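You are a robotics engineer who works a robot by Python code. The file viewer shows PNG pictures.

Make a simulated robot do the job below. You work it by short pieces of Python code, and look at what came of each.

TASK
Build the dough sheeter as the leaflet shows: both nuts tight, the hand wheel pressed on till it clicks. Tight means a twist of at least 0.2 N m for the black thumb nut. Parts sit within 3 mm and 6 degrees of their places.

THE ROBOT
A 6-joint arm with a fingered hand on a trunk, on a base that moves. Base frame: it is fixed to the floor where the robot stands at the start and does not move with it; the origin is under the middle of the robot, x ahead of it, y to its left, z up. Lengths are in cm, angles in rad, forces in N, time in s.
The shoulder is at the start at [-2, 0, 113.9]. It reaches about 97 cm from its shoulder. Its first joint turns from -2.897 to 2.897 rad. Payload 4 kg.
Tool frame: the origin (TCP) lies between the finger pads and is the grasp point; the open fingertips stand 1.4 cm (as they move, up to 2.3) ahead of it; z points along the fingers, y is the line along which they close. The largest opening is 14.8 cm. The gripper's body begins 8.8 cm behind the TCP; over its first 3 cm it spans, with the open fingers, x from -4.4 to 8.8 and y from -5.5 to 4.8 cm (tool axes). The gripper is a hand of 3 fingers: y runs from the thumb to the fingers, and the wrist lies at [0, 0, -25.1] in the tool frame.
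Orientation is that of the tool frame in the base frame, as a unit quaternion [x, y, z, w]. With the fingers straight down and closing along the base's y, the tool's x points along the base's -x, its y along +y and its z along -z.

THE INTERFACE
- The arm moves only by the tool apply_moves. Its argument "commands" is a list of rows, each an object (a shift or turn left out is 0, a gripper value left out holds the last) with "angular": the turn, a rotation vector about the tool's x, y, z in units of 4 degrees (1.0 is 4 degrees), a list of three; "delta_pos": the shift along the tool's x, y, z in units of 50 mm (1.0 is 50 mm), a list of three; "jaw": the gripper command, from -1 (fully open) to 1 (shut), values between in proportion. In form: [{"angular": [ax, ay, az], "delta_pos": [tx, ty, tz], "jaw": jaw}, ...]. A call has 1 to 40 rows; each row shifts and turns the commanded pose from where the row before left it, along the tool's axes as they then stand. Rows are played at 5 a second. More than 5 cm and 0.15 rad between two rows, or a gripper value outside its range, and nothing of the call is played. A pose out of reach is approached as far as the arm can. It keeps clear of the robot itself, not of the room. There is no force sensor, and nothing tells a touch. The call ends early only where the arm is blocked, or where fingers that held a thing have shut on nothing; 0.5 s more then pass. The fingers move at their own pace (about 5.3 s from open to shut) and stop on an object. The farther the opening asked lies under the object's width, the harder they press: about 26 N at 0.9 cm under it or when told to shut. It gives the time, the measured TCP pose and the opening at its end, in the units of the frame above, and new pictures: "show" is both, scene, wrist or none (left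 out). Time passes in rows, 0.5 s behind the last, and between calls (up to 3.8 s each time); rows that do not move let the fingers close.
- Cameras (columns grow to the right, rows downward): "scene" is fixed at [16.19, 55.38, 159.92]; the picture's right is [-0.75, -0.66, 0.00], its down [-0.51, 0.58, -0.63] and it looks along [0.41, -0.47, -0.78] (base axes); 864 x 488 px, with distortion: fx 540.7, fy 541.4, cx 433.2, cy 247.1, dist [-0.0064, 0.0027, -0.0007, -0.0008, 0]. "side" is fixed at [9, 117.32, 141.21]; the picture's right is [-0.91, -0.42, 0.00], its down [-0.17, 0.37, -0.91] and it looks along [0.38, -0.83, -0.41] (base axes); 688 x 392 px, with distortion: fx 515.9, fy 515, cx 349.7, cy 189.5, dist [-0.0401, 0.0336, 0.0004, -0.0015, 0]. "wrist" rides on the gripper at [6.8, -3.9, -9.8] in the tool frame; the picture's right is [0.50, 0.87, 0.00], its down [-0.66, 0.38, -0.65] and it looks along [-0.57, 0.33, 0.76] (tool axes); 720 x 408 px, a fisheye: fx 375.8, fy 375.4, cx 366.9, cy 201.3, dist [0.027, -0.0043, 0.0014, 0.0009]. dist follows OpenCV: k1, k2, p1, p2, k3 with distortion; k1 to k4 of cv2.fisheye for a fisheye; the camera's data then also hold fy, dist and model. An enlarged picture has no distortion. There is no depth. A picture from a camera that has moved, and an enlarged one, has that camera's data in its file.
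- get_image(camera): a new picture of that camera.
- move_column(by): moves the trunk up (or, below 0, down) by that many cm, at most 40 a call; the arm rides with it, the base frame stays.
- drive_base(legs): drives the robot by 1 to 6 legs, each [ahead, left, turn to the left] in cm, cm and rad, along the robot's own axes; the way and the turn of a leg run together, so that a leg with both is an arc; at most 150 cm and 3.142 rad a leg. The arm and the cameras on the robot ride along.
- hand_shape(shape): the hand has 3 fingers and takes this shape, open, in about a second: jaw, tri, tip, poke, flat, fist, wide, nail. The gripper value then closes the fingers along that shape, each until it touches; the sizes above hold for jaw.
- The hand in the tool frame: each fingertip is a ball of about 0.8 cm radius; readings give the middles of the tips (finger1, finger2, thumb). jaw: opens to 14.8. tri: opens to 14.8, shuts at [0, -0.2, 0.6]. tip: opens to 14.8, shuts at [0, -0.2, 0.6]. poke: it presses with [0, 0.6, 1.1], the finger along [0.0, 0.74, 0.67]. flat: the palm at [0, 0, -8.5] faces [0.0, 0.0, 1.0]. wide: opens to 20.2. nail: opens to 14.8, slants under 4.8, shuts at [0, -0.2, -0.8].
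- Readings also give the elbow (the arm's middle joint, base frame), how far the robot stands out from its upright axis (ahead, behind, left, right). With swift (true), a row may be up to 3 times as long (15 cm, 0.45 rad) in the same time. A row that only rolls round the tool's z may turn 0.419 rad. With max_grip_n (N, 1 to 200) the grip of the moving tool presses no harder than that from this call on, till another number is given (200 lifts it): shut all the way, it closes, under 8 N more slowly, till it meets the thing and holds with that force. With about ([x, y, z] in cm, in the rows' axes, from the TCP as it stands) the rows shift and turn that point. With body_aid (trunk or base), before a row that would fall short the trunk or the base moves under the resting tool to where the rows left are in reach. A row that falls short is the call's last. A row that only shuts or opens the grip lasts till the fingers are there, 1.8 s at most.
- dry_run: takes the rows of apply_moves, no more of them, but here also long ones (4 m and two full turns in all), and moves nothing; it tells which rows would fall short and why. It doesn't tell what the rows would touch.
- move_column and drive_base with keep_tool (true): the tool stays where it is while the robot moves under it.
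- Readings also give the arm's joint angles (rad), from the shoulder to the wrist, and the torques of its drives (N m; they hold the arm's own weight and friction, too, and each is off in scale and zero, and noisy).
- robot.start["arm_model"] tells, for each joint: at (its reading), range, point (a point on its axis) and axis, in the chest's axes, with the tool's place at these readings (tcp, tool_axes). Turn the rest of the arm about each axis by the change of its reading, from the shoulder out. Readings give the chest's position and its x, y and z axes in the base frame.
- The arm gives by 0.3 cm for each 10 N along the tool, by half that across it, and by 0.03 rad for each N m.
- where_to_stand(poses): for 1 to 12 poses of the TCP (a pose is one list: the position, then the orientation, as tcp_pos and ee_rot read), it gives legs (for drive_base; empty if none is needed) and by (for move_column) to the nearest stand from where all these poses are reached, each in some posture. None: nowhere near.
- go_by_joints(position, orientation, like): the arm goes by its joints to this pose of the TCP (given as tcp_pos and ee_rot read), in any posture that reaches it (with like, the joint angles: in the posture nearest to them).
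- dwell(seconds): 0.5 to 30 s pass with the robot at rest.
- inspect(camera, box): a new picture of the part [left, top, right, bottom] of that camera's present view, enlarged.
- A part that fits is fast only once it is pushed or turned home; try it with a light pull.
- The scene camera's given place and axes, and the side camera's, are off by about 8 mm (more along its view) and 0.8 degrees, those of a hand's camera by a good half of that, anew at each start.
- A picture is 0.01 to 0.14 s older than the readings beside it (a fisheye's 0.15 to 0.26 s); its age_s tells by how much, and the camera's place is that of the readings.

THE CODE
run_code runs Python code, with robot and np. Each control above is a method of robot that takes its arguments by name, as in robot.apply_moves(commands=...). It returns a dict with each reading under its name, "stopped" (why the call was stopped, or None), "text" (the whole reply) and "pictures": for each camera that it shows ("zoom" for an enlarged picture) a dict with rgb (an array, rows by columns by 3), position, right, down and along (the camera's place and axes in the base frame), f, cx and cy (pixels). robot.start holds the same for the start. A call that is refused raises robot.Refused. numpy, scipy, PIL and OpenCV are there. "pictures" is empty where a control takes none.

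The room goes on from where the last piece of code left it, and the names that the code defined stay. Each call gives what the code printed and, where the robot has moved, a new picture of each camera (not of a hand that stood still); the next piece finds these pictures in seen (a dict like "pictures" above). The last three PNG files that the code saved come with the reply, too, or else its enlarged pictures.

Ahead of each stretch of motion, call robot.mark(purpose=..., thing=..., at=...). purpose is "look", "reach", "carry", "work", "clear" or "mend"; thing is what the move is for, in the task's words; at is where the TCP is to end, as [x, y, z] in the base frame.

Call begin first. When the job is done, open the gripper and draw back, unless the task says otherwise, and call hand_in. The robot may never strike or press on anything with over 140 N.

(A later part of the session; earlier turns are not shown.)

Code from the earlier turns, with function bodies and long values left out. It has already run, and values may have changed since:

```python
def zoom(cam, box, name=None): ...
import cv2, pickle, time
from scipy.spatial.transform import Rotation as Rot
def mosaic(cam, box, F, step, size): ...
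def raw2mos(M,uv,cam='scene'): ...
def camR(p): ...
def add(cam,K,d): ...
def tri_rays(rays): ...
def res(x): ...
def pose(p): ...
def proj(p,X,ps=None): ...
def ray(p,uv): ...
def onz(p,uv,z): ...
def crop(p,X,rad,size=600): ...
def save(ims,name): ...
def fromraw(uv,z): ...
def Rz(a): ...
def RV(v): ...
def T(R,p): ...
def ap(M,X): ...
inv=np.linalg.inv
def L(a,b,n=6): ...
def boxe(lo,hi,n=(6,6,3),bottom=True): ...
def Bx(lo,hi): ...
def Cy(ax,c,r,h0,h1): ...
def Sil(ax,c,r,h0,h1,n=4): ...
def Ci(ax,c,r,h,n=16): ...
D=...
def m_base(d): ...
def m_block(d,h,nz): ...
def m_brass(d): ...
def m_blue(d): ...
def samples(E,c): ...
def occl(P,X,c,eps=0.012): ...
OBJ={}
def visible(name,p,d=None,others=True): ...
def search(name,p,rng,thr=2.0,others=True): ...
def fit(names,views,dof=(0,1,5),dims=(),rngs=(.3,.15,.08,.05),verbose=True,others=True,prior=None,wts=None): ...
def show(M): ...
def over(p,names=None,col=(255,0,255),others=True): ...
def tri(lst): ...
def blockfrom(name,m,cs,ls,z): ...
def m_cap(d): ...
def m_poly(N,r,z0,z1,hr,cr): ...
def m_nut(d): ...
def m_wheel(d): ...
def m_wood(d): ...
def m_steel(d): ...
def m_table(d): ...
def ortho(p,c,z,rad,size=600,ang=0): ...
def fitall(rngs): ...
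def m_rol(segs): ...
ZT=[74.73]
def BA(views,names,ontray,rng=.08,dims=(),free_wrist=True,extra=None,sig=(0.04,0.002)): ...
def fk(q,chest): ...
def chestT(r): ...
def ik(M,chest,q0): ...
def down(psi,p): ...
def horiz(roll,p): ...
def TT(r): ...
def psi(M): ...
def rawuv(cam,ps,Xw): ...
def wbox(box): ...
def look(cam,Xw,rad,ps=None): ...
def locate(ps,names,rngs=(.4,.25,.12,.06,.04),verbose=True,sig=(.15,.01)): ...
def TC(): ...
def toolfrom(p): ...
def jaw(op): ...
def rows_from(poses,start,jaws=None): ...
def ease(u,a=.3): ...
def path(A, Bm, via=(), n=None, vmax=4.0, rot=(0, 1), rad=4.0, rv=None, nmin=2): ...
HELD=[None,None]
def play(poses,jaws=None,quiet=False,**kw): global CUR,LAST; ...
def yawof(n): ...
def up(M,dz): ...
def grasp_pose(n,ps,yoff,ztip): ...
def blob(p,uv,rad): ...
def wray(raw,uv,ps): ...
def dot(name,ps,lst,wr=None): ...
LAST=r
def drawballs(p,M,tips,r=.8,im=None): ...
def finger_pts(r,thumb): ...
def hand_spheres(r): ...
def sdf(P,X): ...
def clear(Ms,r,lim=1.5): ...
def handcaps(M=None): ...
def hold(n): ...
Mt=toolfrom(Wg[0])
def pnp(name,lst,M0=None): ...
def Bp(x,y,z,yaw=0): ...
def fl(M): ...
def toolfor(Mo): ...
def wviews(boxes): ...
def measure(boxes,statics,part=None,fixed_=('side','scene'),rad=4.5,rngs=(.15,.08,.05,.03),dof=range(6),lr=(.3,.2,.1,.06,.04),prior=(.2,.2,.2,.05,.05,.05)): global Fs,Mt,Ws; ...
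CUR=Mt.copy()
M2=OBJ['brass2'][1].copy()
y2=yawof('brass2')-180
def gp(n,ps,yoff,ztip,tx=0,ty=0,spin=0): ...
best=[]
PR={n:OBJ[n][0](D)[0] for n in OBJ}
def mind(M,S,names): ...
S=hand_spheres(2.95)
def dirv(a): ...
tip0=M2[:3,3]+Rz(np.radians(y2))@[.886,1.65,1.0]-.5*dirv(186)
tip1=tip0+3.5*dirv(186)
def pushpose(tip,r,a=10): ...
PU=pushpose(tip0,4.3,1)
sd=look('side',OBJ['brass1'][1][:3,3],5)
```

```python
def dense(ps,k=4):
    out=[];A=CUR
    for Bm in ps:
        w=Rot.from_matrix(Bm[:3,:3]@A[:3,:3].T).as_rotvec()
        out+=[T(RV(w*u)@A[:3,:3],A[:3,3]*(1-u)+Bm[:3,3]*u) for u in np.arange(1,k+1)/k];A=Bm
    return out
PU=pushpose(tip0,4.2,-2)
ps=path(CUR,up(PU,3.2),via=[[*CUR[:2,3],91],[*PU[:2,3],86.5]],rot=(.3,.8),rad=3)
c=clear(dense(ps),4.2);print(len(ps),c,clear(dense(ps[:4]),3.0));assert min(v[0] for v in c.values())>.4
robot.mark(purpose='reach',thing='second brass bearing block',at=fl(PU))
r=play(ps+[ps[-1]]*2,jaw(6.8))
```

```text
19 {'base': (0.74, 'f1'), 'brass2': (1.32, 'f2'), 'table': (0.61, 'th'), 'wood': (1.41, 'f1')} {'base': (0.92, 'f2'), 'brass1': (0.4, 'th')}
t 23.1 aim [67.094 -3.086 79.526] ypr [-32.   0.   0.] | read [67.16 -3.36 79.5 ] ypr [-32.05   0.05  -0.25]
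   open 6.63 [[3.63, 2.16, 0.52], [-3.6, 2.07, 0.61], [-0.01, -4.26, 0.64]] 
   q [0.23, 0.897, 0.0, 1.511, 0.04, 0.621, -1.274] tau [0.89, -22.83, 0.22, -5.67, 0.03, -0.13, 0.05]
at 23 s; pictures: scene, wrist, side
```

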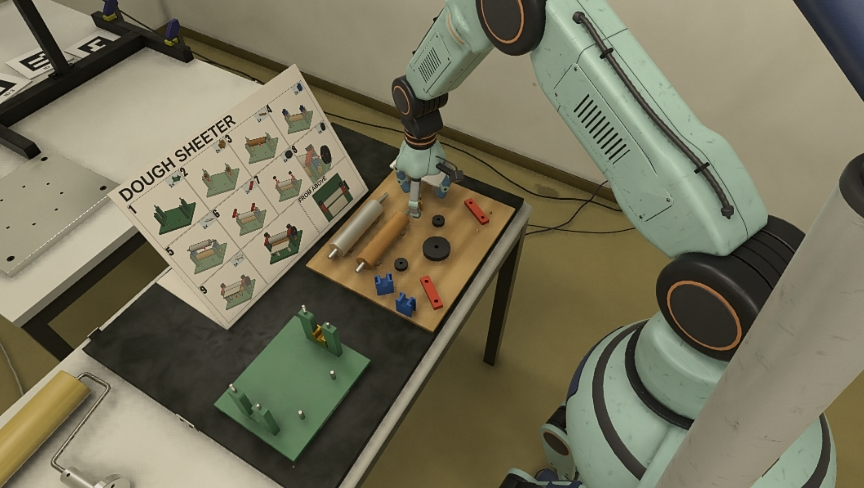

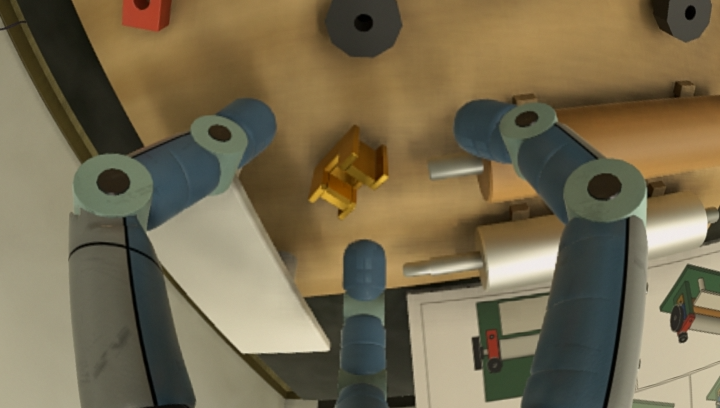

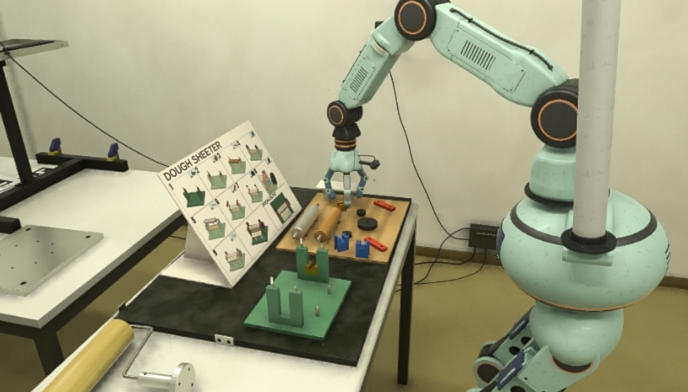

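```python
def fixedviews(Xw,rad): return [look(c,Xw,rad) for c in ('scene','side')]
def checkbase(parts=(),dof=(0,1,2,5),upd=False):
    vs=fixedviews(Bp(0,-8,5)[:3,3],7)+fixedviews(Bp(0,8,5)[:3,3],7);B0=OBJ['base'][1].copy()
    fit('base',vs,(0,1,5),rngs=(.2,.1,.05));print('base moved',show(inv(B0)@OBJ['base'][1]))
    for n in parts:
        fit(n,vs,dof,rngs=(.12,.08,.05),prior=(.2,.2,.2,.05,.05,.05));print('  ',n,'in base',show(inv(OBJ['base'][1])@OBJ[n][1]))
    if not upd: OBJ['base'][1]=B0
    return vs
BASE0=OBJ['base'][1].copy()
vs=checkbase(['brass1'])
measure([(290,110,410,230),(300,0,420,120),(610,0,720,110),(100,0,210,110),(380,140,530,290)],['brass2','nut1','nut2','cap2','wood','steel'])
save([over(Ws[0]),wbox((390,215,500,325))],'b.png')
```

```text
base [57.752 39.637 75.089] ypr [8.88 0.   0.  ] [('scene', 96, 0.009), ('side', 136, 0.008), ('scene', 124, 0.006), ('side', 163, 0.011)]
base moved [ 0.007 -0.009  0.   ] ypr [0.01 0.   0.  ]
brass1 [58.951 31.689 77.007] ypr [-171.11    0.      0.  ] [('scene', 62, 0.008), ('side', 68, 0.01), ('side', 26, 0.006)]
   brass1 in base [-0.043 -8.038  1.918] ypr [-180.    0.    0.]
locate dt [-0.059  0.008  0.02 ] dr [-0.294  0.188  0.003] [('brass2', 98, 0.008), ('nut2', 55, 0.008), ('nut1', 75, 0.004), ('wood', 11, 0.002), ('cap2', 28, 0.01), ('brass2', 18, 0.004), ('wood', 34, 0.018), ('steel', 96, 0.007)]
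tool [67.003 -3.128 79.522] ypr [-32.     0.    -0.35] minus aim [-0.091 -0.042 -0.003]
at 23 s; pictures: a.png, b.png
```

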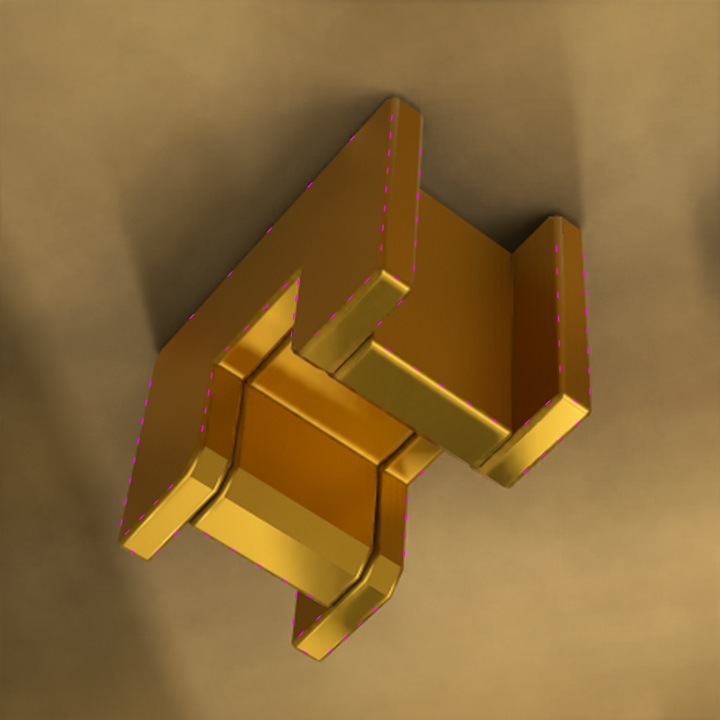

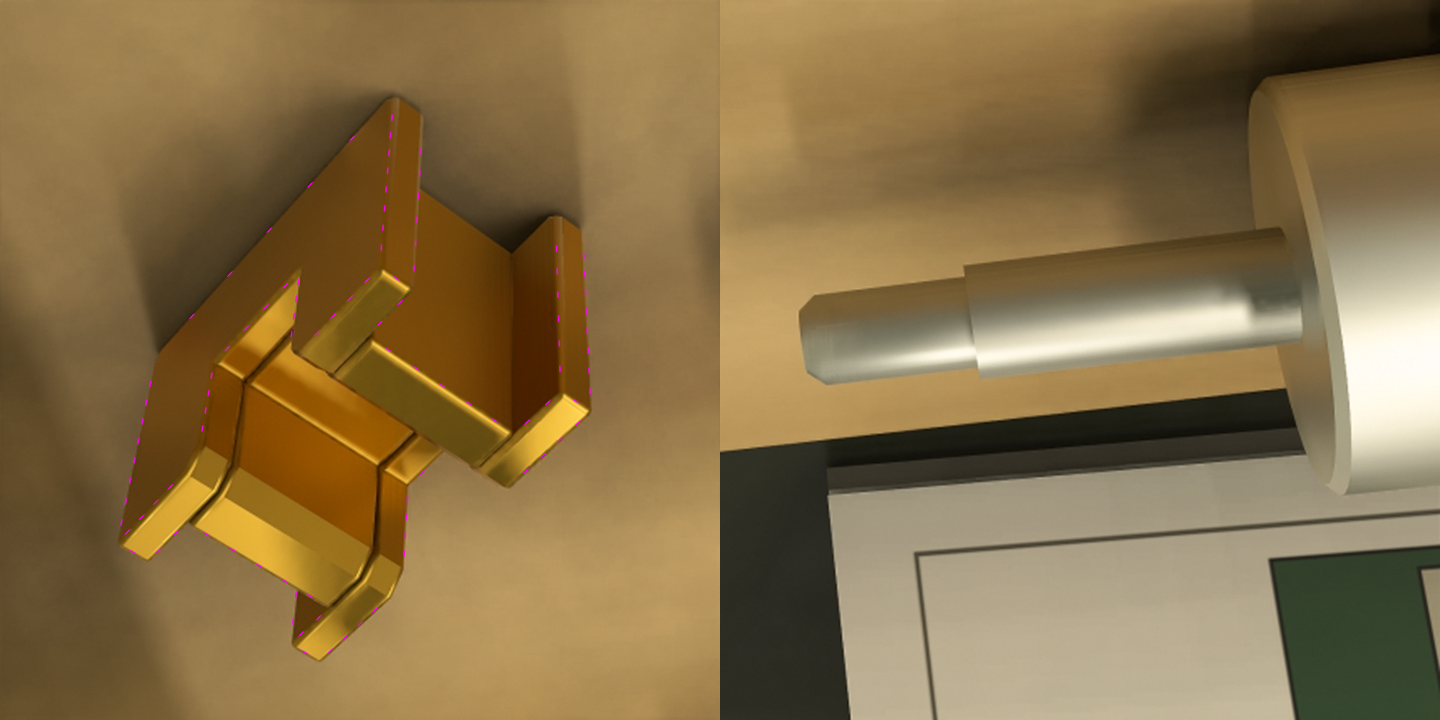

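```python
CUR=Mt.copy()
PU=pushpose(tip0,4.15,-2);PE=pushpose(tip0+3.3*dirv(186),4.15,-2)
ps=path(CUR,PU,n=4)+path(PU,PE,n=7)
print(clear(dense(ps),4.15))
robot.mark(purpose='work',thing='second brass bearing block',at=fl(PE))
r=play(ps+[PE]*2)
OBJ['brass2'][1]=T(M2[:3,:3],M2[:3,3]+2.8*dirv(186))
Ws=wviews([(290,130,420,260)]);save([over(Ws[0])],'a.png')
```

```text
{'brass2': (-1.08, 'f2'), 'nut2': (1.19, 'f1'), 'wheel': (0.62, 'f1'), 'table': (0.61, 'th'), 'wood': (0.6, 'f1')}
t 25.8 aim [63.862 -3.433 76.326] ypr [-32.   0.   0.] | read [63.97 -3.49 76.17] ypr [-31.94   0.06   0.22]
   open 6.66 [[3.63, 2.16, 0.52], [-3.6, 2.07, 0.61], [-0.01, -4.26, 0.64]] 
   q [0.248, 0.918, 0.0, 1.616, 0.068, 0.494, -1.319] tau [0.99, -21.3, 0.02, -5.64, -0.05, 0.07, 0.06]
at 26 s; pictures: scene, wrist, side, a.png
```

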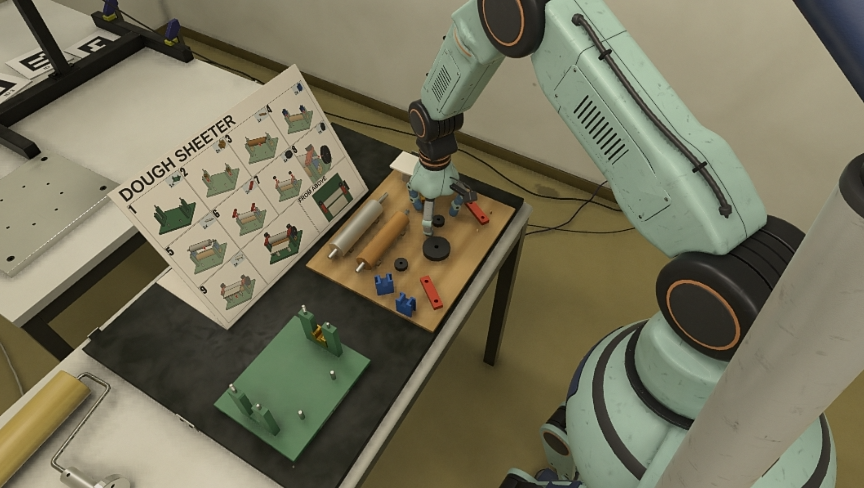

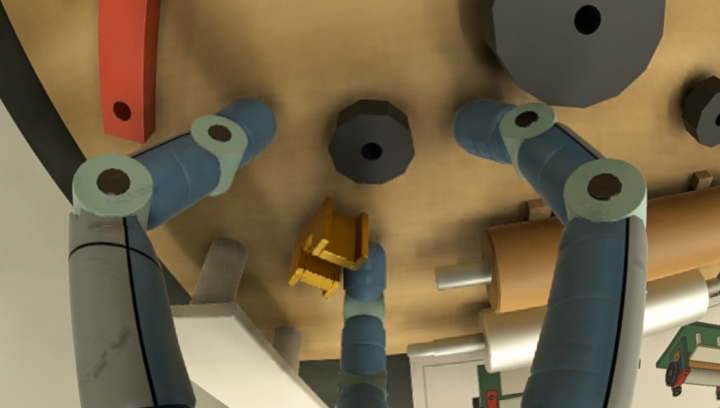

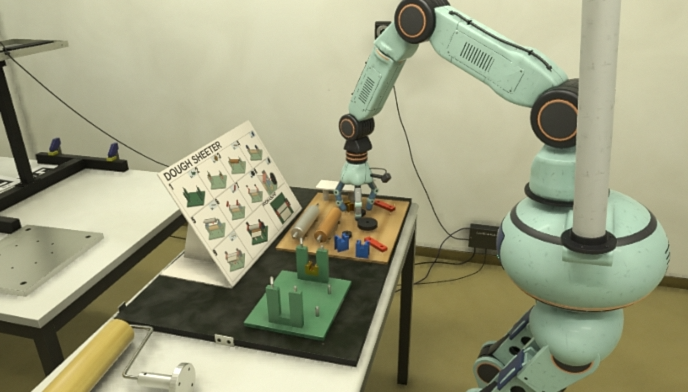

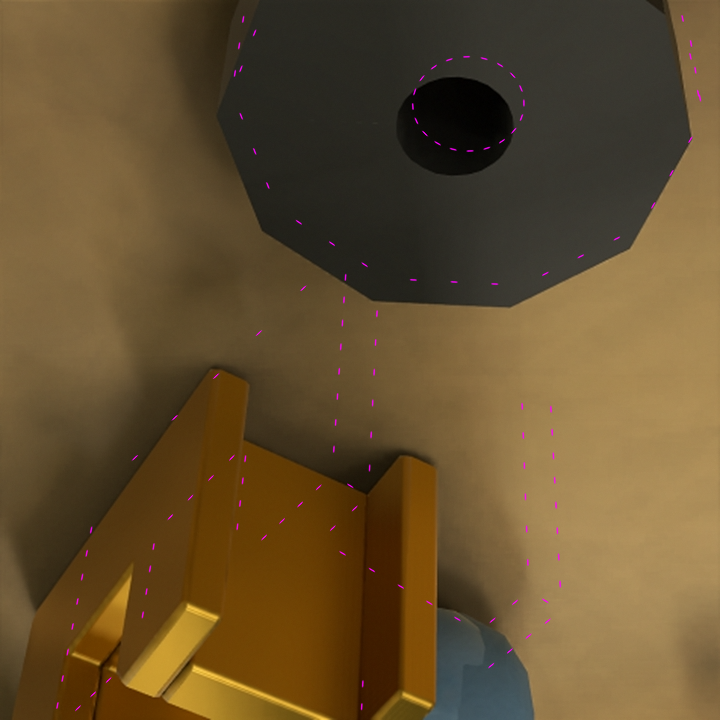

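```python
w_old=Ws[0]
measure([(275,190,390,305),(315,85,430,200),(490,0,660,130),(80,30,200,150),(400,230,540,380)],['nut2','wheel','cap2','wood','steel'])
w_old['pose']=Ws[0]['pose']
pa=onz(w_old,(183,602),ZT[0]+2.35);pb=onz(w_old,(436,703),ZT[0]+2.35);e=pb-pa;print(np.linalg.norm(e))
ya=np.arctan2(e[1],e[0])+np.pi/2;c=(pa+pb)/2-1.58*np.array([np.cos(ya),np.sin(ya),0])
OBJ['brass2'][1]=T(Rz(ya),[c[0],c[1],ZT[0]])
for p in Ws: p['caps']=[]
fit('brass2',Ws[:1],(0,1,5),rngs=(.1,.06,.04));save([over(Ws[0])],'a.png')
print(ap(inv(OBJ['brass2'][1])@Mt,[-3.6,2.08,.6]))
y3=yawof('brass2')-180
for z in (1.0,1.75):
  for tx in (0,-5,-9):
    for dy in (0,5): print(z,tx,dy,psi(gp('brass2',y3+dy,.6,z,tx)),clear(gp('brass2',y3+dy,.6,z,tx),2.7))
```

```text
locate dt [-0.052  0.063 -0.2  ] dr [ 0.073 -0.133  0.04 ] [('nut2', 80, 0.002), ('wheel', 56, 0.004), ('cap2', 42, 0.009), ('wood', 45, 0.016), ('steel', 92, 0.009)]
tool [63.833 -3.352 76.144] ypr [-31.96  -0.07   0.13] minus aim [-0.029  0.081 -0.182]
1.8721653422364648
brass2 [67.18  -4.903 74.726] ypr [146.63   0.     0.  ] [('wrist', 95, 0.006)]
[ 0.101 -1.624  0.828]
1.0 0 0 [67.51  -4.402 76.326] ypr [-33.37   0.     0.  ] {'brass2': (0.34, 'th'), 'table': (0.22, 'th'), 'wood': (1.32, 'f1')}
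1.0 0 5 [67.465 -4.375 76.326] ypr [-28.37   0.     0.  ] {'brass2': (0.34, 'th'), 'table': (-0.01, 'th')}
1.0 -5 0 [67.48  -4.448 76.376] ypr [-33.37   0.     5.  ] {'brass2': (0.34, 'th'), 'table': (0.48, 'f2'), 'wood': (1.39, 'f1')}
1.0 -5 5 [67.439 -4.424 76.376] ypr [-28.37   0.     5.  ] {'brass2': (0.33, 'th'), 'table': (0.29, 'th')}
1.0 -9 0 [67.455 -4.487 76.412] ypr [-33.37   0.     9.  ] {'brass2': (0.32, 'th'), 'table': (0.31, 'f2'), 'wood': (1.42, 'f1')}
1.0 -9 5 [67.417 -4.465 76.412] ypr [-28.37   0.     9.  ] {'brass2': (0.31, 'th'), 'table': (0.57, 'th')}
1.75 0 0 [67.51  -4.402 77.076] ypr [-33.37   0.     0.  ] {'brass2': (0.44, 'f2'), 'table': (-0.08, 'th'), 'wood': (1.36, 'f1')}
1.75 0 5 [67.465 -4.375 77.076] ypr [-28.37   0.     0.  ] {'brass2': (0.39, 'th'), 'table': (-0.3, 'th')}
1.75 -5 0 [67.48  -4.448 77.126] ypr [-33.37   0.     5.  ] {'brass2': (0.4, 'th'), 'table': (0.18, 'th'), 'wood': (1.4, 'f1')}
1.75 -5 5 [67.439 -4.424 77.126] ypr [-28.37   0.     5.  ] {'brass2': (0.38, 'th'), 'table': (-0.03, 'th')}
1.75 -9 0 [67.455 -4.487 77.162] ypr [-33.37   0.     9.  ] {'brass2': (0.34, 'th'), 'table': (0.41, 'th'), 'wood': (1.43, 'f1')}
1.75 -9 5 [67.417 -4.465 77.162] ypr [-28.37   0.     9.  ] {'brass2': (0.33, 'th'), 'table': (0.19, 'th')}
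at 26 s; pictures: a.png
```

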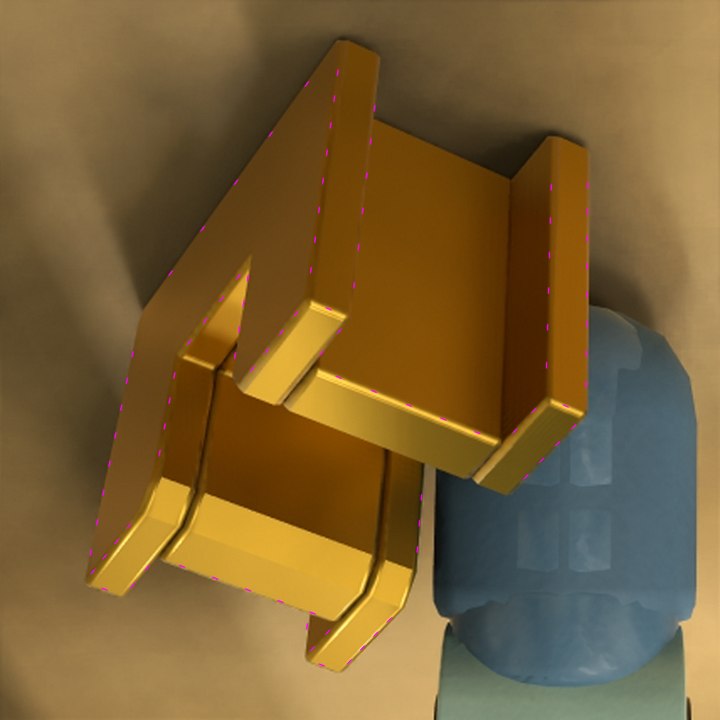

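```python
CUR=Mt.copy()
G=gp('brass2',y3-2,.55,.98,-2)
ps=path(CUR,G,via=[(CUR[:3,3]+G[:3,3])/2+.5*dirv(y3+90)+[0,0,.25]],n=8)
rr=[4.15+(2.7-4.15)*min(max((i+.5)/7.,0),1) for i in range(8)]
for i,(p,q) in enumerate(zip(ps,rr)): print(round(q,2),clear(p,q,.8),clear(p,min(q+.3,4.15),.8))
robot.mark(purpose='reach',thing='second brass bearing block',at=fl(G))
assert all(v[0]>.05 for p,q in zip(ps,rr) for k,v in clear(p,q).items() if k!='brass2')
r=play(ps+[G]*2,[jaw(2*(q-.8)+.1) for q in rr]+[None]*2)
BG=[(285,85,435,235),(300,0,420,115),(610,0,720,110),(80,0,200,120),(400,150,560,310)]
measure(BG,['nut2','nut1','cap2','wood','steel'],'brass2',fixed_=(),dof=(0,1,5))
print(ap(inv(OBJ['brass2'][1])@Mt,LAST['fingertips']))
```

```text
4.05 {'brass2': (-0.13, 'f2'), 'wheel': (0.61, 'f1')} {'brass2': (-0.08, 'f2'), 'wheel': (0.57, 'f1')}
3.84 {'brass2': (-0.05, 'f2')} {'brass2': (0.1, 'f2')}
3.63 {'brass2': (0.14, 'f2')} {'brass2': (0.29, 'f2')}
3.43 {'brass2': (0.29, 'f2')} {'brass2': (0.43, 'f2')}
3.22 {'brass2': (0.31, 'f2')} {'brass2': (0.48, 'f2')}
3.01 {'brass2': (0.33, 'f2')} {'brass2': (0.59, 'f2'), 'table': (0.79, 'f2')}
2.8 {'brass2': (0.39, 'f2'), 'table': (0.51, 'f2')} {'brass2': (0.67, 'f2'), 'table': (0.46, 'f2')}
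2.7 {'brass2': (0.38, 'f2'), 'table': (0.41, 'f2')} {'brass2': (0.67, 'f2'), 'table': (0.36, 'f2')}
t 28.2 aim [67.486 -4.472 76.325] ypr [-35.37   0.     2.  ] | read [67.58 -4.67 76.41] ypr [-35.38   0.12   1.89]
   open 3.91 [[2.41, 1.42, 0.61], [-2.41, 1.4, 0.63], [0.0, -2.84, 0.66]] 
   q [0.265, 0.974, 0.0, 1.461, 0.115, 0.586, -1.311] tau [0.93, -23.26, 0.11, -5.73, 0.11, -0.07, 0.02]
locate dt [-0.004  0.037  0.084] dr [-0.04   0.197 -0.072] [('nut2', 44, 0.008), ('nut1', 3, 0.004), ('wood', 11, 0.003), ('cap2', 31, 0.009), ('wood', 16, 0.025), ('steel', 48, 0.008)]
tool [67.448 -4.452 76.381] ypr [-35.44   0.14   1.85] minus aim [-0.038  0.02   0.057]
brass2 [67.052 -4.867 74.726] ypr [147.38   0.     0.  ] [('wrist', 98, 0.006), ('wrist', 1, 0.005)]
in base frame [  2.331 -45.415  -0.363] ypr [138.51   0.     0.  ]
[[ 2.228 -2.119  1.098]
 [-2.585 -1.862  1.065]
 [ 0.031  2.251  0.904]]
at 28 s; pictures: scene, wrist, side, a.png
```

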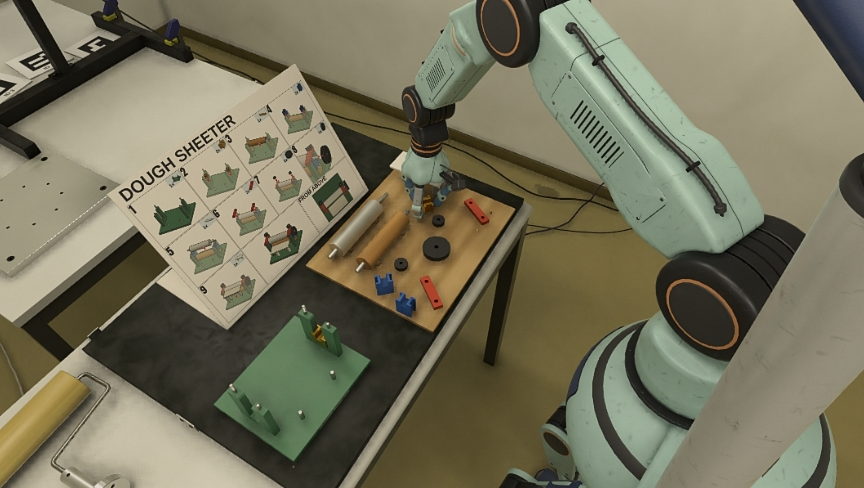

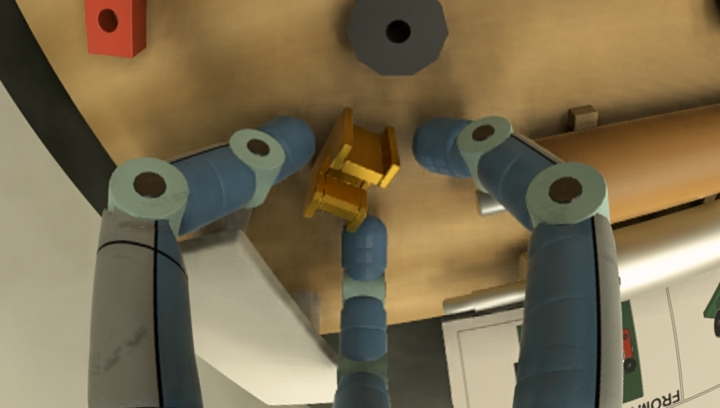

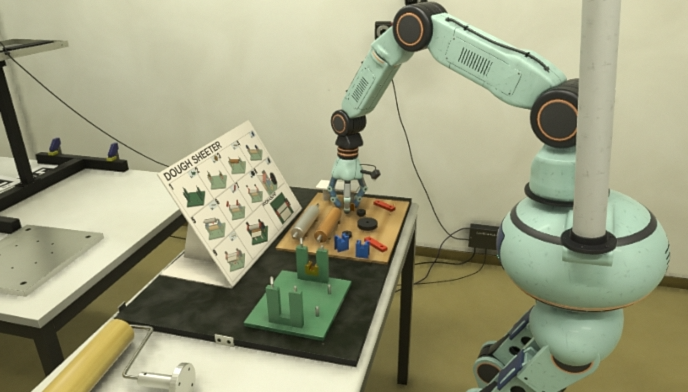

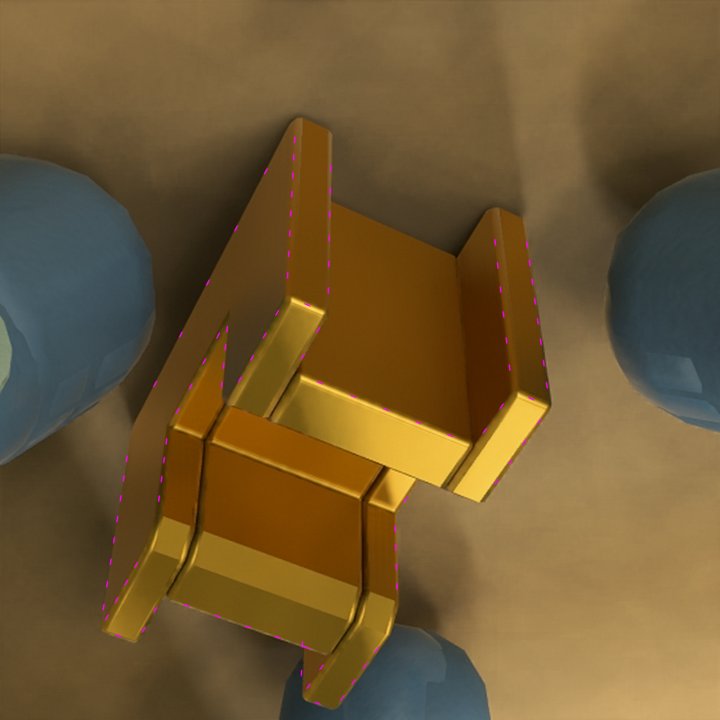

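```python
CUR=Mt.copy()
G=gp('brass2',yawof('brass2')-180-1,.55,.98,-2);print(clear(G,2.8))
r=play([G,G,G],[None,1,1],max_grip_n=9)
measure(BG,['nut2','nut1','cap2','wood','steel'],'brass2',rngs=(.3,.2,.12,.08,.05,.03),prior=(.5,.5,.5,.2,.2,.2))
print(ap(inv(OBJ['brass2'][1])@Mt,LAST['fingertips']))
```

```text
{'brass2': (0.49, 'f2'), 'table': (0.54, 'th'), 'wood': (1.41, 'f1')}
t 30.1 aim [67.345 -4.427 76.325] ypr [-33.62   0.     2.  ] | read [67.49 -4.62 76.19] ypr [-33.97   0.21   1.85]
   open 2.3 [[1.15, 0.91, 0.54], [-1.55, 1.01, 0.54], [0.0, -2.04, 0.59]] 
   q [0.265, 0.974, 0.0, 1.463, 0.115, 0.586, -1.339] tau [1.26, -22.9, 0.27, -6.02, 0.08, -0.04, 0.04]
locate dt [ 0.07  -0.031 -0.01 ] dr [-0.067  0.205 -0.32 ] [('nut2', 45, 0.005), ('nut1', 5, 0.003), ('wood', 11, 0.002), ('cap2', 31, 0.01), ('wood', 7, 0.017), ('steel', 45, 0.008)]
tool [67.378 -4.514 76.287] ypr [-33.94   0.13   1.83] minus aim [ 0.033 -0.087 -0.038]
brass2 [67.005 -4.657 74.767] ypr [149.92   0.3   -2.61] [('wrist', 55, 0.009), ('wrist', 1, 0.0), ('side', 22, 0.009), ('scene', 42, 0.013)]
in base frame [  2.316 -45.2    -0.322] ypr [141.04   0.3   -2.61]
[[ 0.83  -1.357  0.956]
 [-1.871 -1.275  0.942]
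 [-0.119  1.664  0.941]]
at 30 s; pictures: scene, wrist, side, a.png
```

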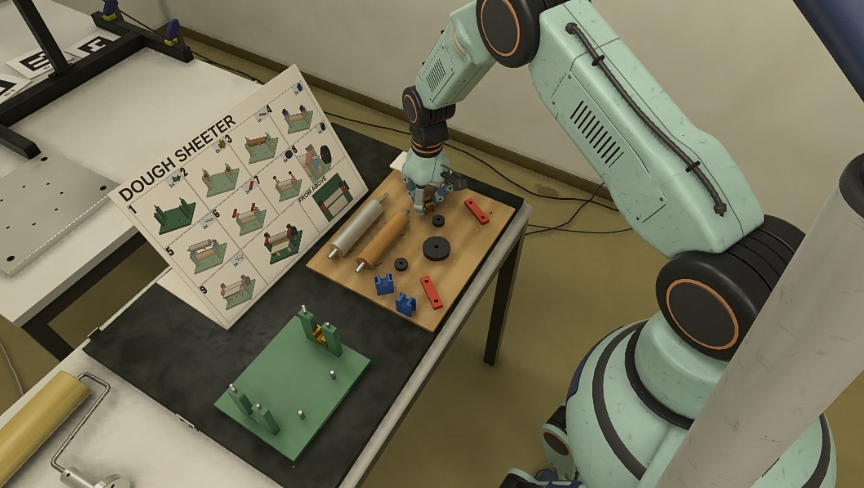

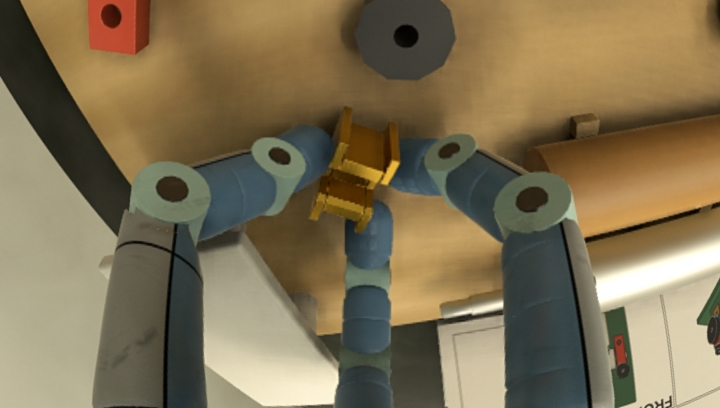

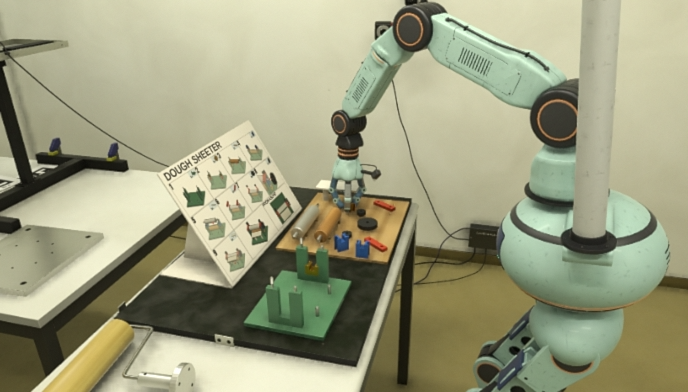

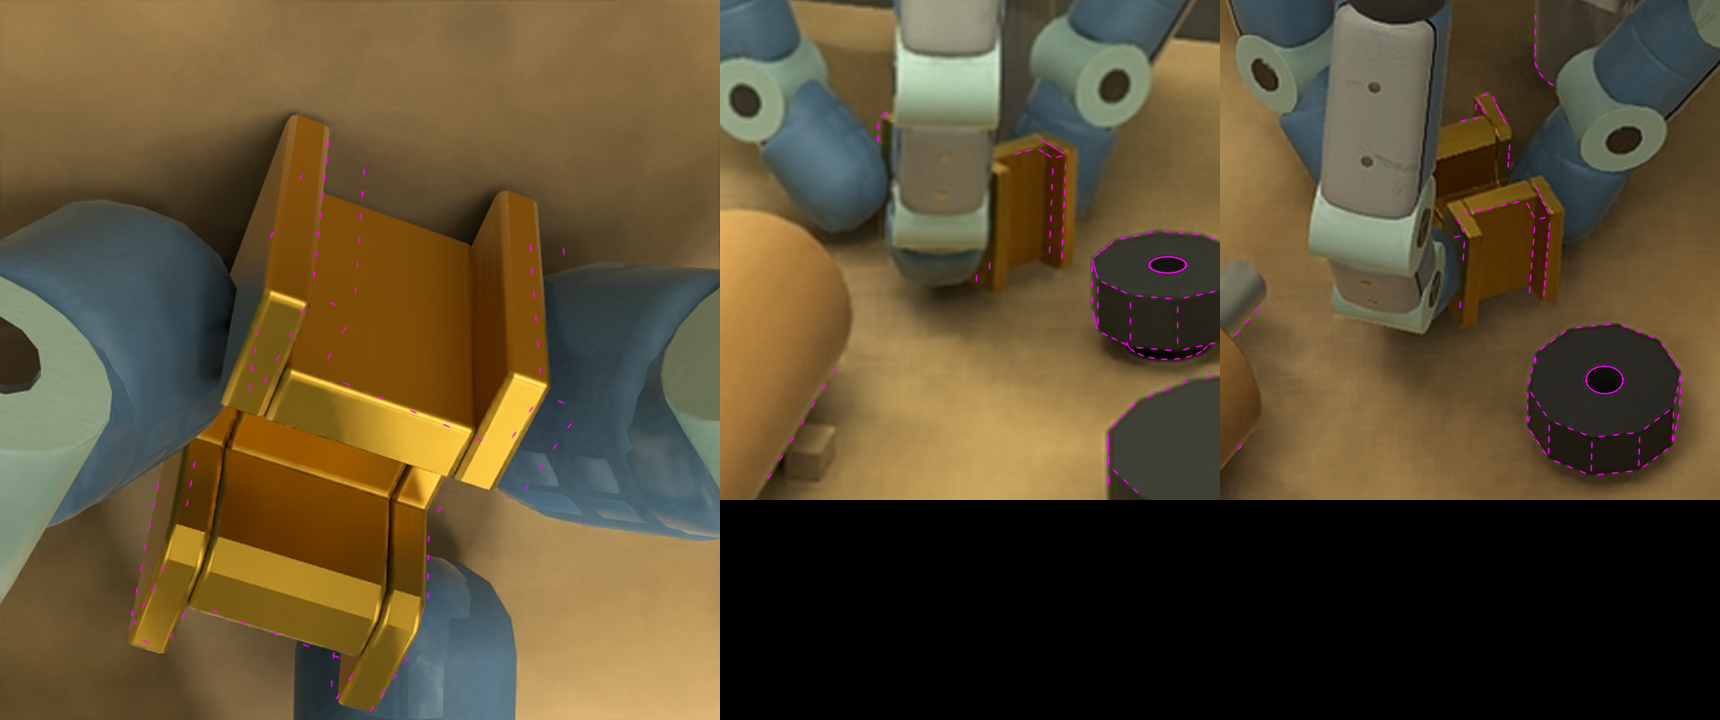

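```python
def score(name,views):
    s=0;n=0
    for p in views:
        v,uv,tt,_=visible(name,p);m=search(name,p,.05)
        if m is None: continue
        d=((uv[m[0]]-m[1])*m[2]).sum(1)/m[3];s+=np.exp(-.5*(d/.015)**2).sum();n+=v.sum()
    return s/max(n,1)
def mfit(name,views,dof=range(6),sp=(.12,.04),N=14,rngs=(.12,.08,.05,.03)):
    M0=OBJ[name][1].copy();rs=np.random.RandomState(0);out=[];mask=np.zeros(6);mask[list(dof)]=1
    for i in range(N):
        z=rs.randn(6)*np.r_[[sp[0]]*3,[sp[1]]*3]*mask*(i>0);OBJ[name][1]=T(RV(z[3:])@M0[:3,:3],M0[:3,3]+z[:3])
        try: fit(name,views,dof,rngs=rngs,verbose=False,prior=(.5,.5,.5,.2,.2,.2))
        except Exception as e: continue
        out.append((score(name,views),OBJ[name][1].copy()))
    out.sort(key=lambda a:-a[0]);OBJ[name][1]=out[0][1];print('scores',np.round([o[0] for o in out[:6]],2))
    fit(name,views,dof,rngs=(.04,.03),prior=(.5,.5,.5,.2,.2,.2))
pnp('brass2',[(Ws[0],[1.58,.93,2.35],(268,291)),(Ws[0],[1.58,-.93,2.35],(549,385)),(Ws[0],[1.58,.93,0],(291,114)),(Ws[0],[1.58,-.93,0],(537,202)),(Ws[0],[-1.58,-.93,2.35],(372,714)),(Ws[0],[-1.58,.93,2.35],(129,646))])
t0=time.time();mfit('brass2',Ws[:1]+Fs,N=5);print(time.time()-t0)
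print(ap(inv(OBJ['brass2'][1])@Mt,LAST['fingertips']));save([over(p) for p in Ws[:1]+Fs],'a.png')
```

```text
[-0.8 -0.3  0.7  0.7  2.   0.1 -2.4 -0.7  0.8  0.8 -0.3 -0.6]
scores [0.76 0.76 0.43 0.37 0.36]
brass2 [66.885 -4.745 74.787] ypr [155.63   0.02  -2.6 ] [('wrist', 87, 0.008), ('side', 31, 0.006), ('scene', 58, 0.007)]
3.024714946746826
[[ 0.626 -1.563  0.922]
 [-2.053 -1.213  0.934]
 [-0.018  1.537  0.915]]
at 30 s; pictures: a.png
```

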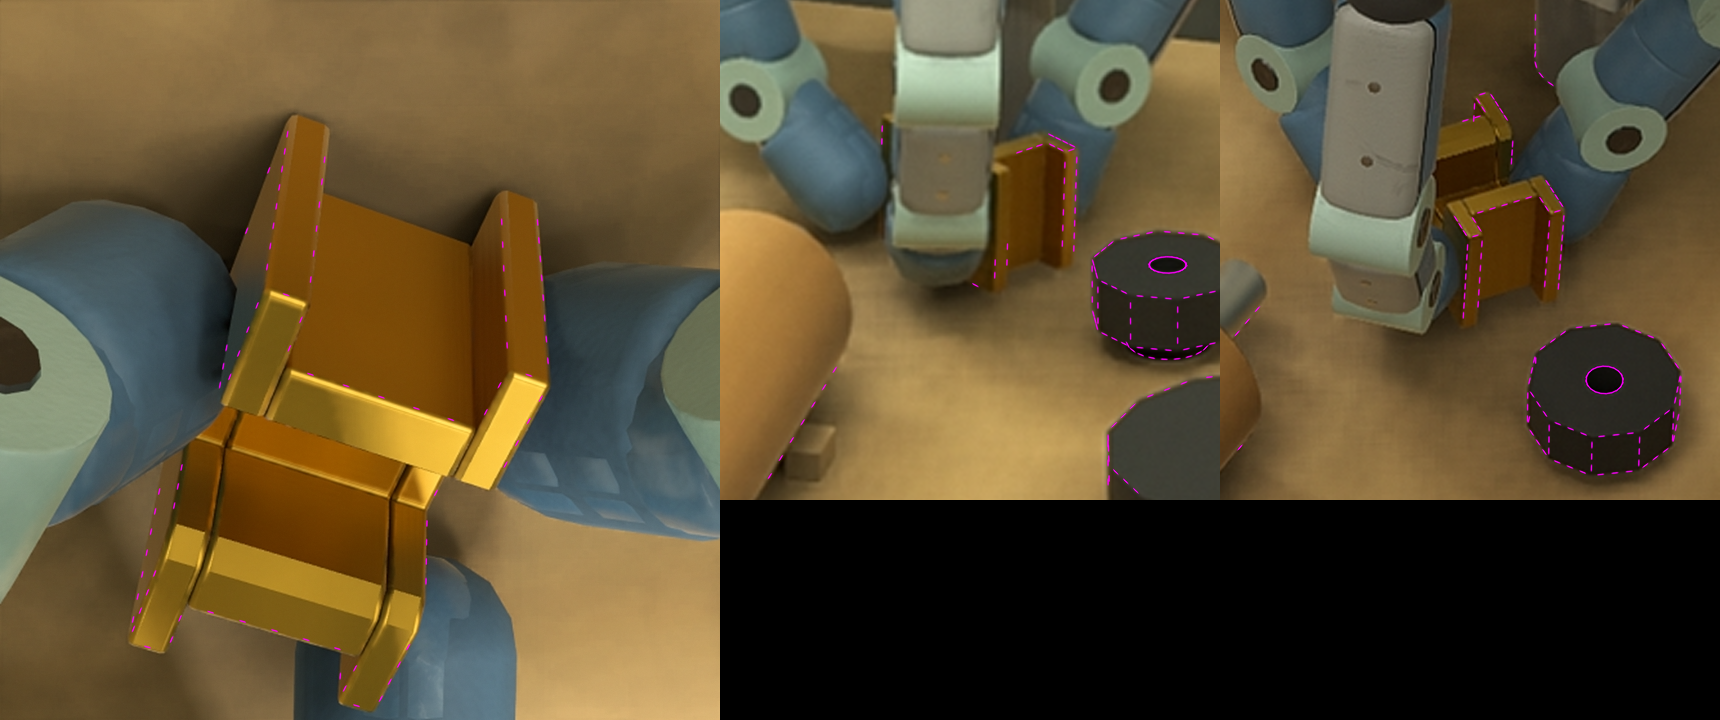

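```python
CUR=Mt.copy();HELD[:]=['brass2',inv(CUR)@OBJ['brass2'][1]]
def partclear(ps,lim=1.5):
    n0=HELD[0];Xs=samples(OBJ[n0][0](D)[1],np.array([50.,50,50]))[0];res={}
    for n,(m,Mo) in OBJ.items():
        if n==n0: continue
        P=m(D)[0];d=[sdf(P,ap(inv(Mo)@M@HELD[1],Xs)).min() for M in ps]
        if min(d)<lim: res[n]=(round(float(min(d)),2),int(np.argmin(d)),len(d))
    return res
def rads(): return [np.hypot(t[0],t[1]) for t in LAST['fingertips']]
def carry(H,z0,z1,rot=(.15,.85),rad=3,lim=.15,go=True,**kw):
    ps=path(CUR,H,via=[[*CUR[:2,3],z0],[*H[:2,3],z1]],rot=rot,rad=rad,**kw);dn=dense(ps)
    c={k:v for k,v in clear(dn,rads()).items() if k!=HELD[0]};pc_=partclear(dn);print(len(ps),'hand',c,'part',pc_)
    assert all(v[0]>lim for v in list(c.values())+list(pc_.values()))
    return play(ps+[H,H]) if go else ps
H=toolfor(Bp(0,8.05,8.3+.4,180));E=toolfor(Bp(0,8,1.9,180))
robot.mark(purpose='carry',thing='second brass bearing block',at=fl(E))
r=carry(H,87,91)
```

```text
25 hand {'base': (0.09, 'f2'), 'table': (-0.35, 'th')} part {'base': (0.51, 99, 100), 'table': (0.86, 12, 100)}
Traceback (most recent call last):
  File "code41", line 18, in <module>
    r=carry(H,87,91)
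  File "code41", line 14, in carry
    assert all(v[0]>lim for v in list(c.values())+list(pc_.values()))
           ~~~^^^^^^^^^^^^^^^^^^^^^^^^^^^^^^^^^^^^^^^^^^^^^^^^^^^^^^^
AssertionError
at 30 s; pictures: none, as the robot has not moved
```

```python
for dx,dy in [(0,0),(-1,1),(-1,2),(-2,2)]:
    print(dx,dy,[clear(T(CUR[:3,:3],CUR[:3,3]+np.array([dx,dy,10])*z/10),rads(),9)['table'][0] for z in (0,1,2,3,4,5,6)])
ps=path(CUR,H,via=[[*CUR[:2,3],87],[*H[:2,3],91]],rot=(.15,.85),rad=3)
print(np.array([p[:3,3] for p in ps[:8]]))
```

```text
0 0 [0.24, -0.21, -0.35, -0.08, 0.3, 0.71, 1.4]
-1 1 [0.24, -0.11, -0.07, 0.29, 0.73, 1.22, 1.87]
-1 2 [0.24, -0.1, 0.04, 0.54, 1.09, 1.68, 2.33]
-2 2 [0.24, -0.0, 0.2, 0.7, 1.22, 1.78, 2.45]
[[67.378 -4.514 76.543]
 [67.378 -4.514 77.312]
 [67.378 -4.514 78.593]
 [67.378 -4.514 80.386]
 [67.378 -4.514 82.693]
 [67.292 -4.087 85.422]
 [66.733 -1.31  87.035]
 [65.994  2.359 87.522]]
at 30 s; pictures: none, as the robot has not moved
```

```python
p0=CUR[:3,3]
ps=path(CUR,H,via=[p0+[-.85,.5,1.1],p0+[-1.6,2,10.7],[*H[:2,3],91]],rot=(.2,.85),rad=3)
dn=dense(ps);c=clear(dn[:-12],rads());pc_=partclear(dn);print(len(ps),c,pc_)
print([clear(p,rads(),9)['table'][0] for p in dn[:16]])
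assert c['table'][0]>.2 and min(v[0] for v in pc_.values())>.3
r=play(ps+[H,H])
```

```text
24 {'base': (0.97, 'f2'), 'brass2': (-0.55, 'f2'), 'table': (0.25, 'th')} {'base': (0.51, 95, 96), 'nut2': (1.24, 9, 96)}
[0.25, 0.26, 0.26, 0.26, 0.27, 0.31, 0.35, 0.41, 0.44, 0.5, 0.59, 0.69, 0.83, 1.07, 1.26, 1.47]
t 35.4 aim [56.778 48.129 85.268] ypr [-0.69 -0.28 -0.73] | read [56.76 47.85 85.56] ypr [-0.46 -0.46 -0.57]
   open 2.14 [[1.5, 0.86, 0.52], [-1.21, 0.33, 0.19], [0.05, -1.8, 0.52]] 
   q [-0.707, 0.843, 0.0, 1.454, -0.129, 0.757, -0.764] tau [-1.24, -23.1, -0.04, -6.71, 0.09, -0.09, 0.07]
at 35 s; pictures: scene, wrist, side
```

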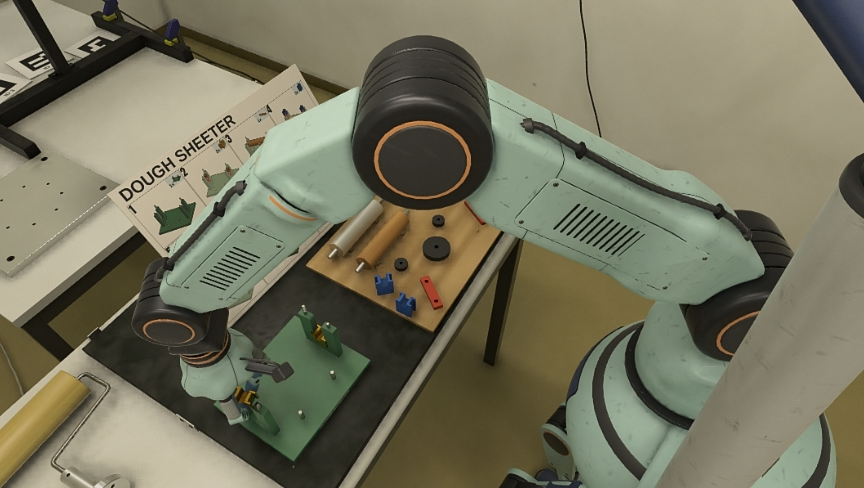

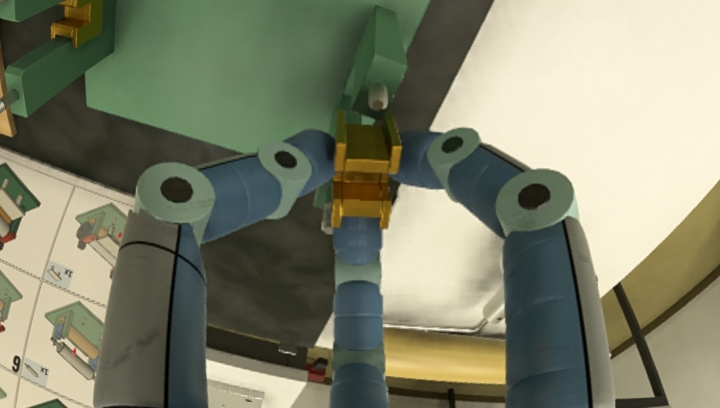

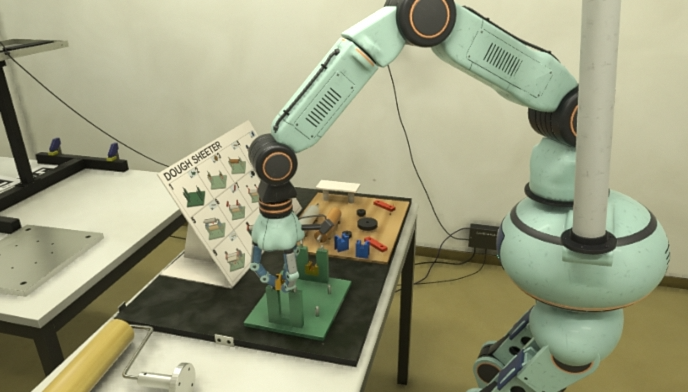

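```python
BL=[(290,90,440,240),(320,0,440,120),(0,0,140,140),(130,70,270,210)]
measure(BL,['base','brass1'])
save([Ws[0]]+[crop(p,Mt[:3,3],4.5,700) for p in fixedviews(Mt[:3,3],5)],'b.png')
```

```text
locate dt [-0.293 -0.164  0.205] dr [ 0.139 -0.358  0.383] [('base', 20, 0.007), ('base', 57, 0.008), ('base', 58, 0.007), ('brass1', 68, 0.007)]
tool [56.522 48.035 85.526] ypr [-0.31 -0.63 -0.59] minus aim [-0.256 -0.094  0.258]
at 35 s; pictures: a.png
```

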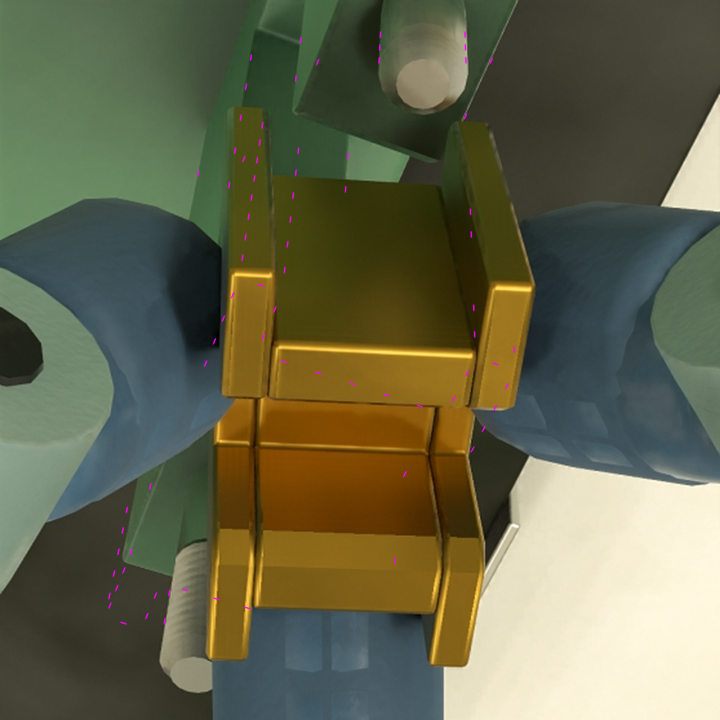

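```python
pnp('brass2',[(Ws[0],[1.58,.93,2.35],(229,270)),(Ws[0],[1.58,-.93,2.35],(535,285)),(Ws[0],[1.58,.93,0],(230,107)),(Ws[0],[1.58,-.93,0],(488,123)),(Ws[0],[-1.58,-.93,2.35],(468,667)),(Ws[0],[-1.58,.93,2.35],(207,660))])
vs=[crop(p,Mt[:3,3],4.5,700) for p in fixedviews(Mt[:3,3],5)]
for p in vs: p['caps']=handcaps(Mt)
mfit('brass2',Ws[:1]+vs,N=4)
print(show(inv(OBJ['base'][1])@OBJ['brass2'][1]));print(ap(inv(OBJ['brass2'][1])@Mt,LAST['fingertips']));print(ap(inv(OBJ['base'][1])@Mt,LAST['fingertips']))
save([over(p) for p in vs],'g.png')
```

```text
[ 1.  -0.7 -1.4  0.5 -0.4 -0.8  0.2 -0.4 -1.4  0.9  2.   0.6]
scores [0.69 0.68 0.42 0.37]
brass2 [56.201 47.691 84.123] ypr [-155.71    2.65    4.7 ] [('wrist', 72, 0.006), ('scene', 60, 0.01), ('side', 40, 0.009)]
[-0.282  8.188  9.034] ypr [-164.58    2.65    4.7 ]
[[ 0.529 -1.503  1.01 ]
 [-1.727  0.118  1.139]
 [ 0.316  1.511  0.796]]
[[-1.251  9.561  9.891]
 [ 1.337  8.609 10.257]
 [-0.244  6.704  9.935]]
at 35 s; pictures: g.png
```

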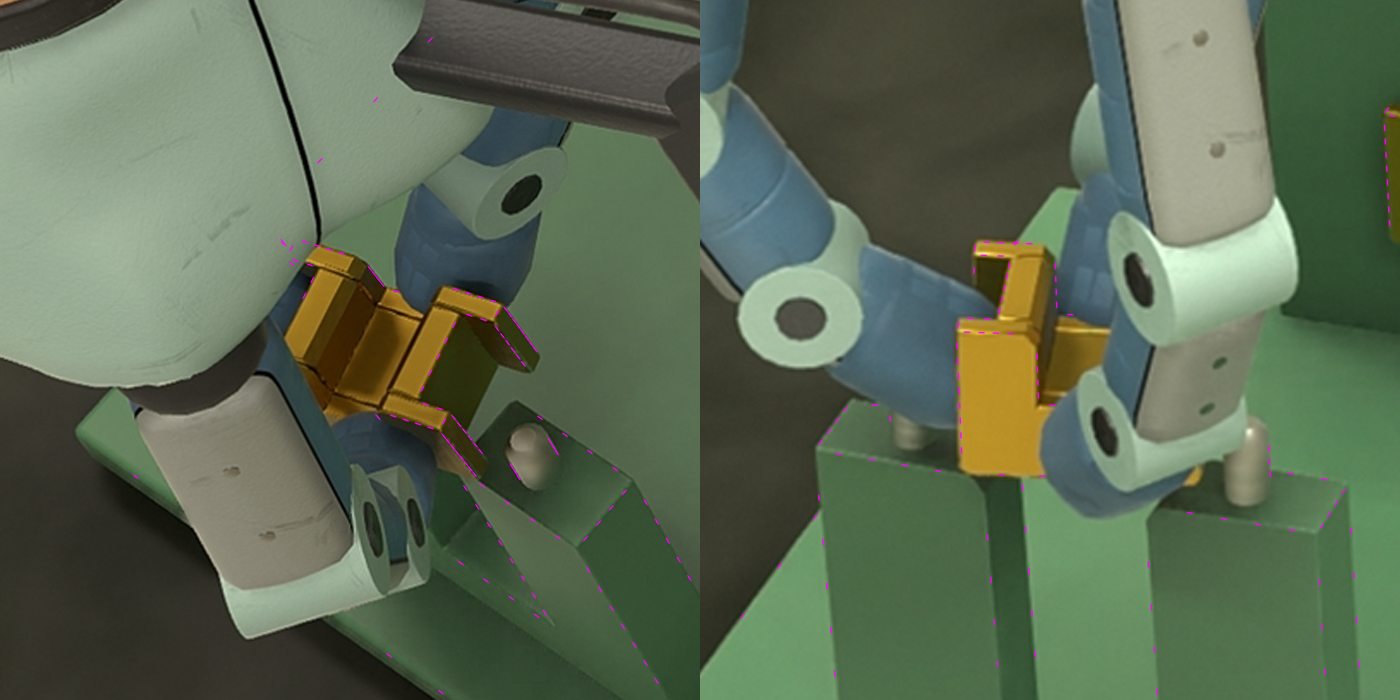

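```python
HELD[1]=inv(Mt)@OBJ['brass2'][1]
SD=toolfor(Bp(0.5,1.5,0.35,180));print(psi(SD),clear(up(SD,-.35),3.2))
robot.mark(purpose='mend',thing='second brass bearing block',at=fl(SD))
p0=CUR[:3,3]
ps=path(CUR,SD,via=[p0+[-.3,0,3.2],[*SD[:2,3],87.5]],rot=(.25,.85),rad=2,vmax=2.5)
dn=dense(ps);print(len(ps),[clear(p,rads(),9)['base'][0] for p in dn[::2]],partclear(dn))
r=play(ps+[SD,SD])
```

```text
[58.488 41.348 76.831] ypr [-15.53   3.73   2.58] {'base': (-0.17, 'th'), 'brass2': (1.07, 'f1')}
11 [0.1, 0.11, 0.13, 0.31, 0.47, 0.85, 1.21, 1.75, 2.55, 3.48, 3.57, 3.32, 3.07, 2.57, 2.18, 1.72, 1.37, 1.23, 1.22, 0.9, 0.53, 0.34] {'base': (0.35, 43, 44)}
t 38.2 aim [58.488 41.348 76.831] ypr [-15.53   3.73   2.58] | read [58.46 40.93 76.98] ypr [-15.11   3.28   2.92]
   open 2.11 [[1.37, 0.74, 0.65], [-1.18, 0.39, 0.09], [0.05, -1.8, 0.52]] 
   q [-0.545, 0.951, 0.0, 1.522, 0.031, 0.572, -0.791] tau [-1.12, -22.48, 0.08, -6.29, 0.07, 0.05, 0.06]
at 38 s; pictures: scene, wrist, side
```

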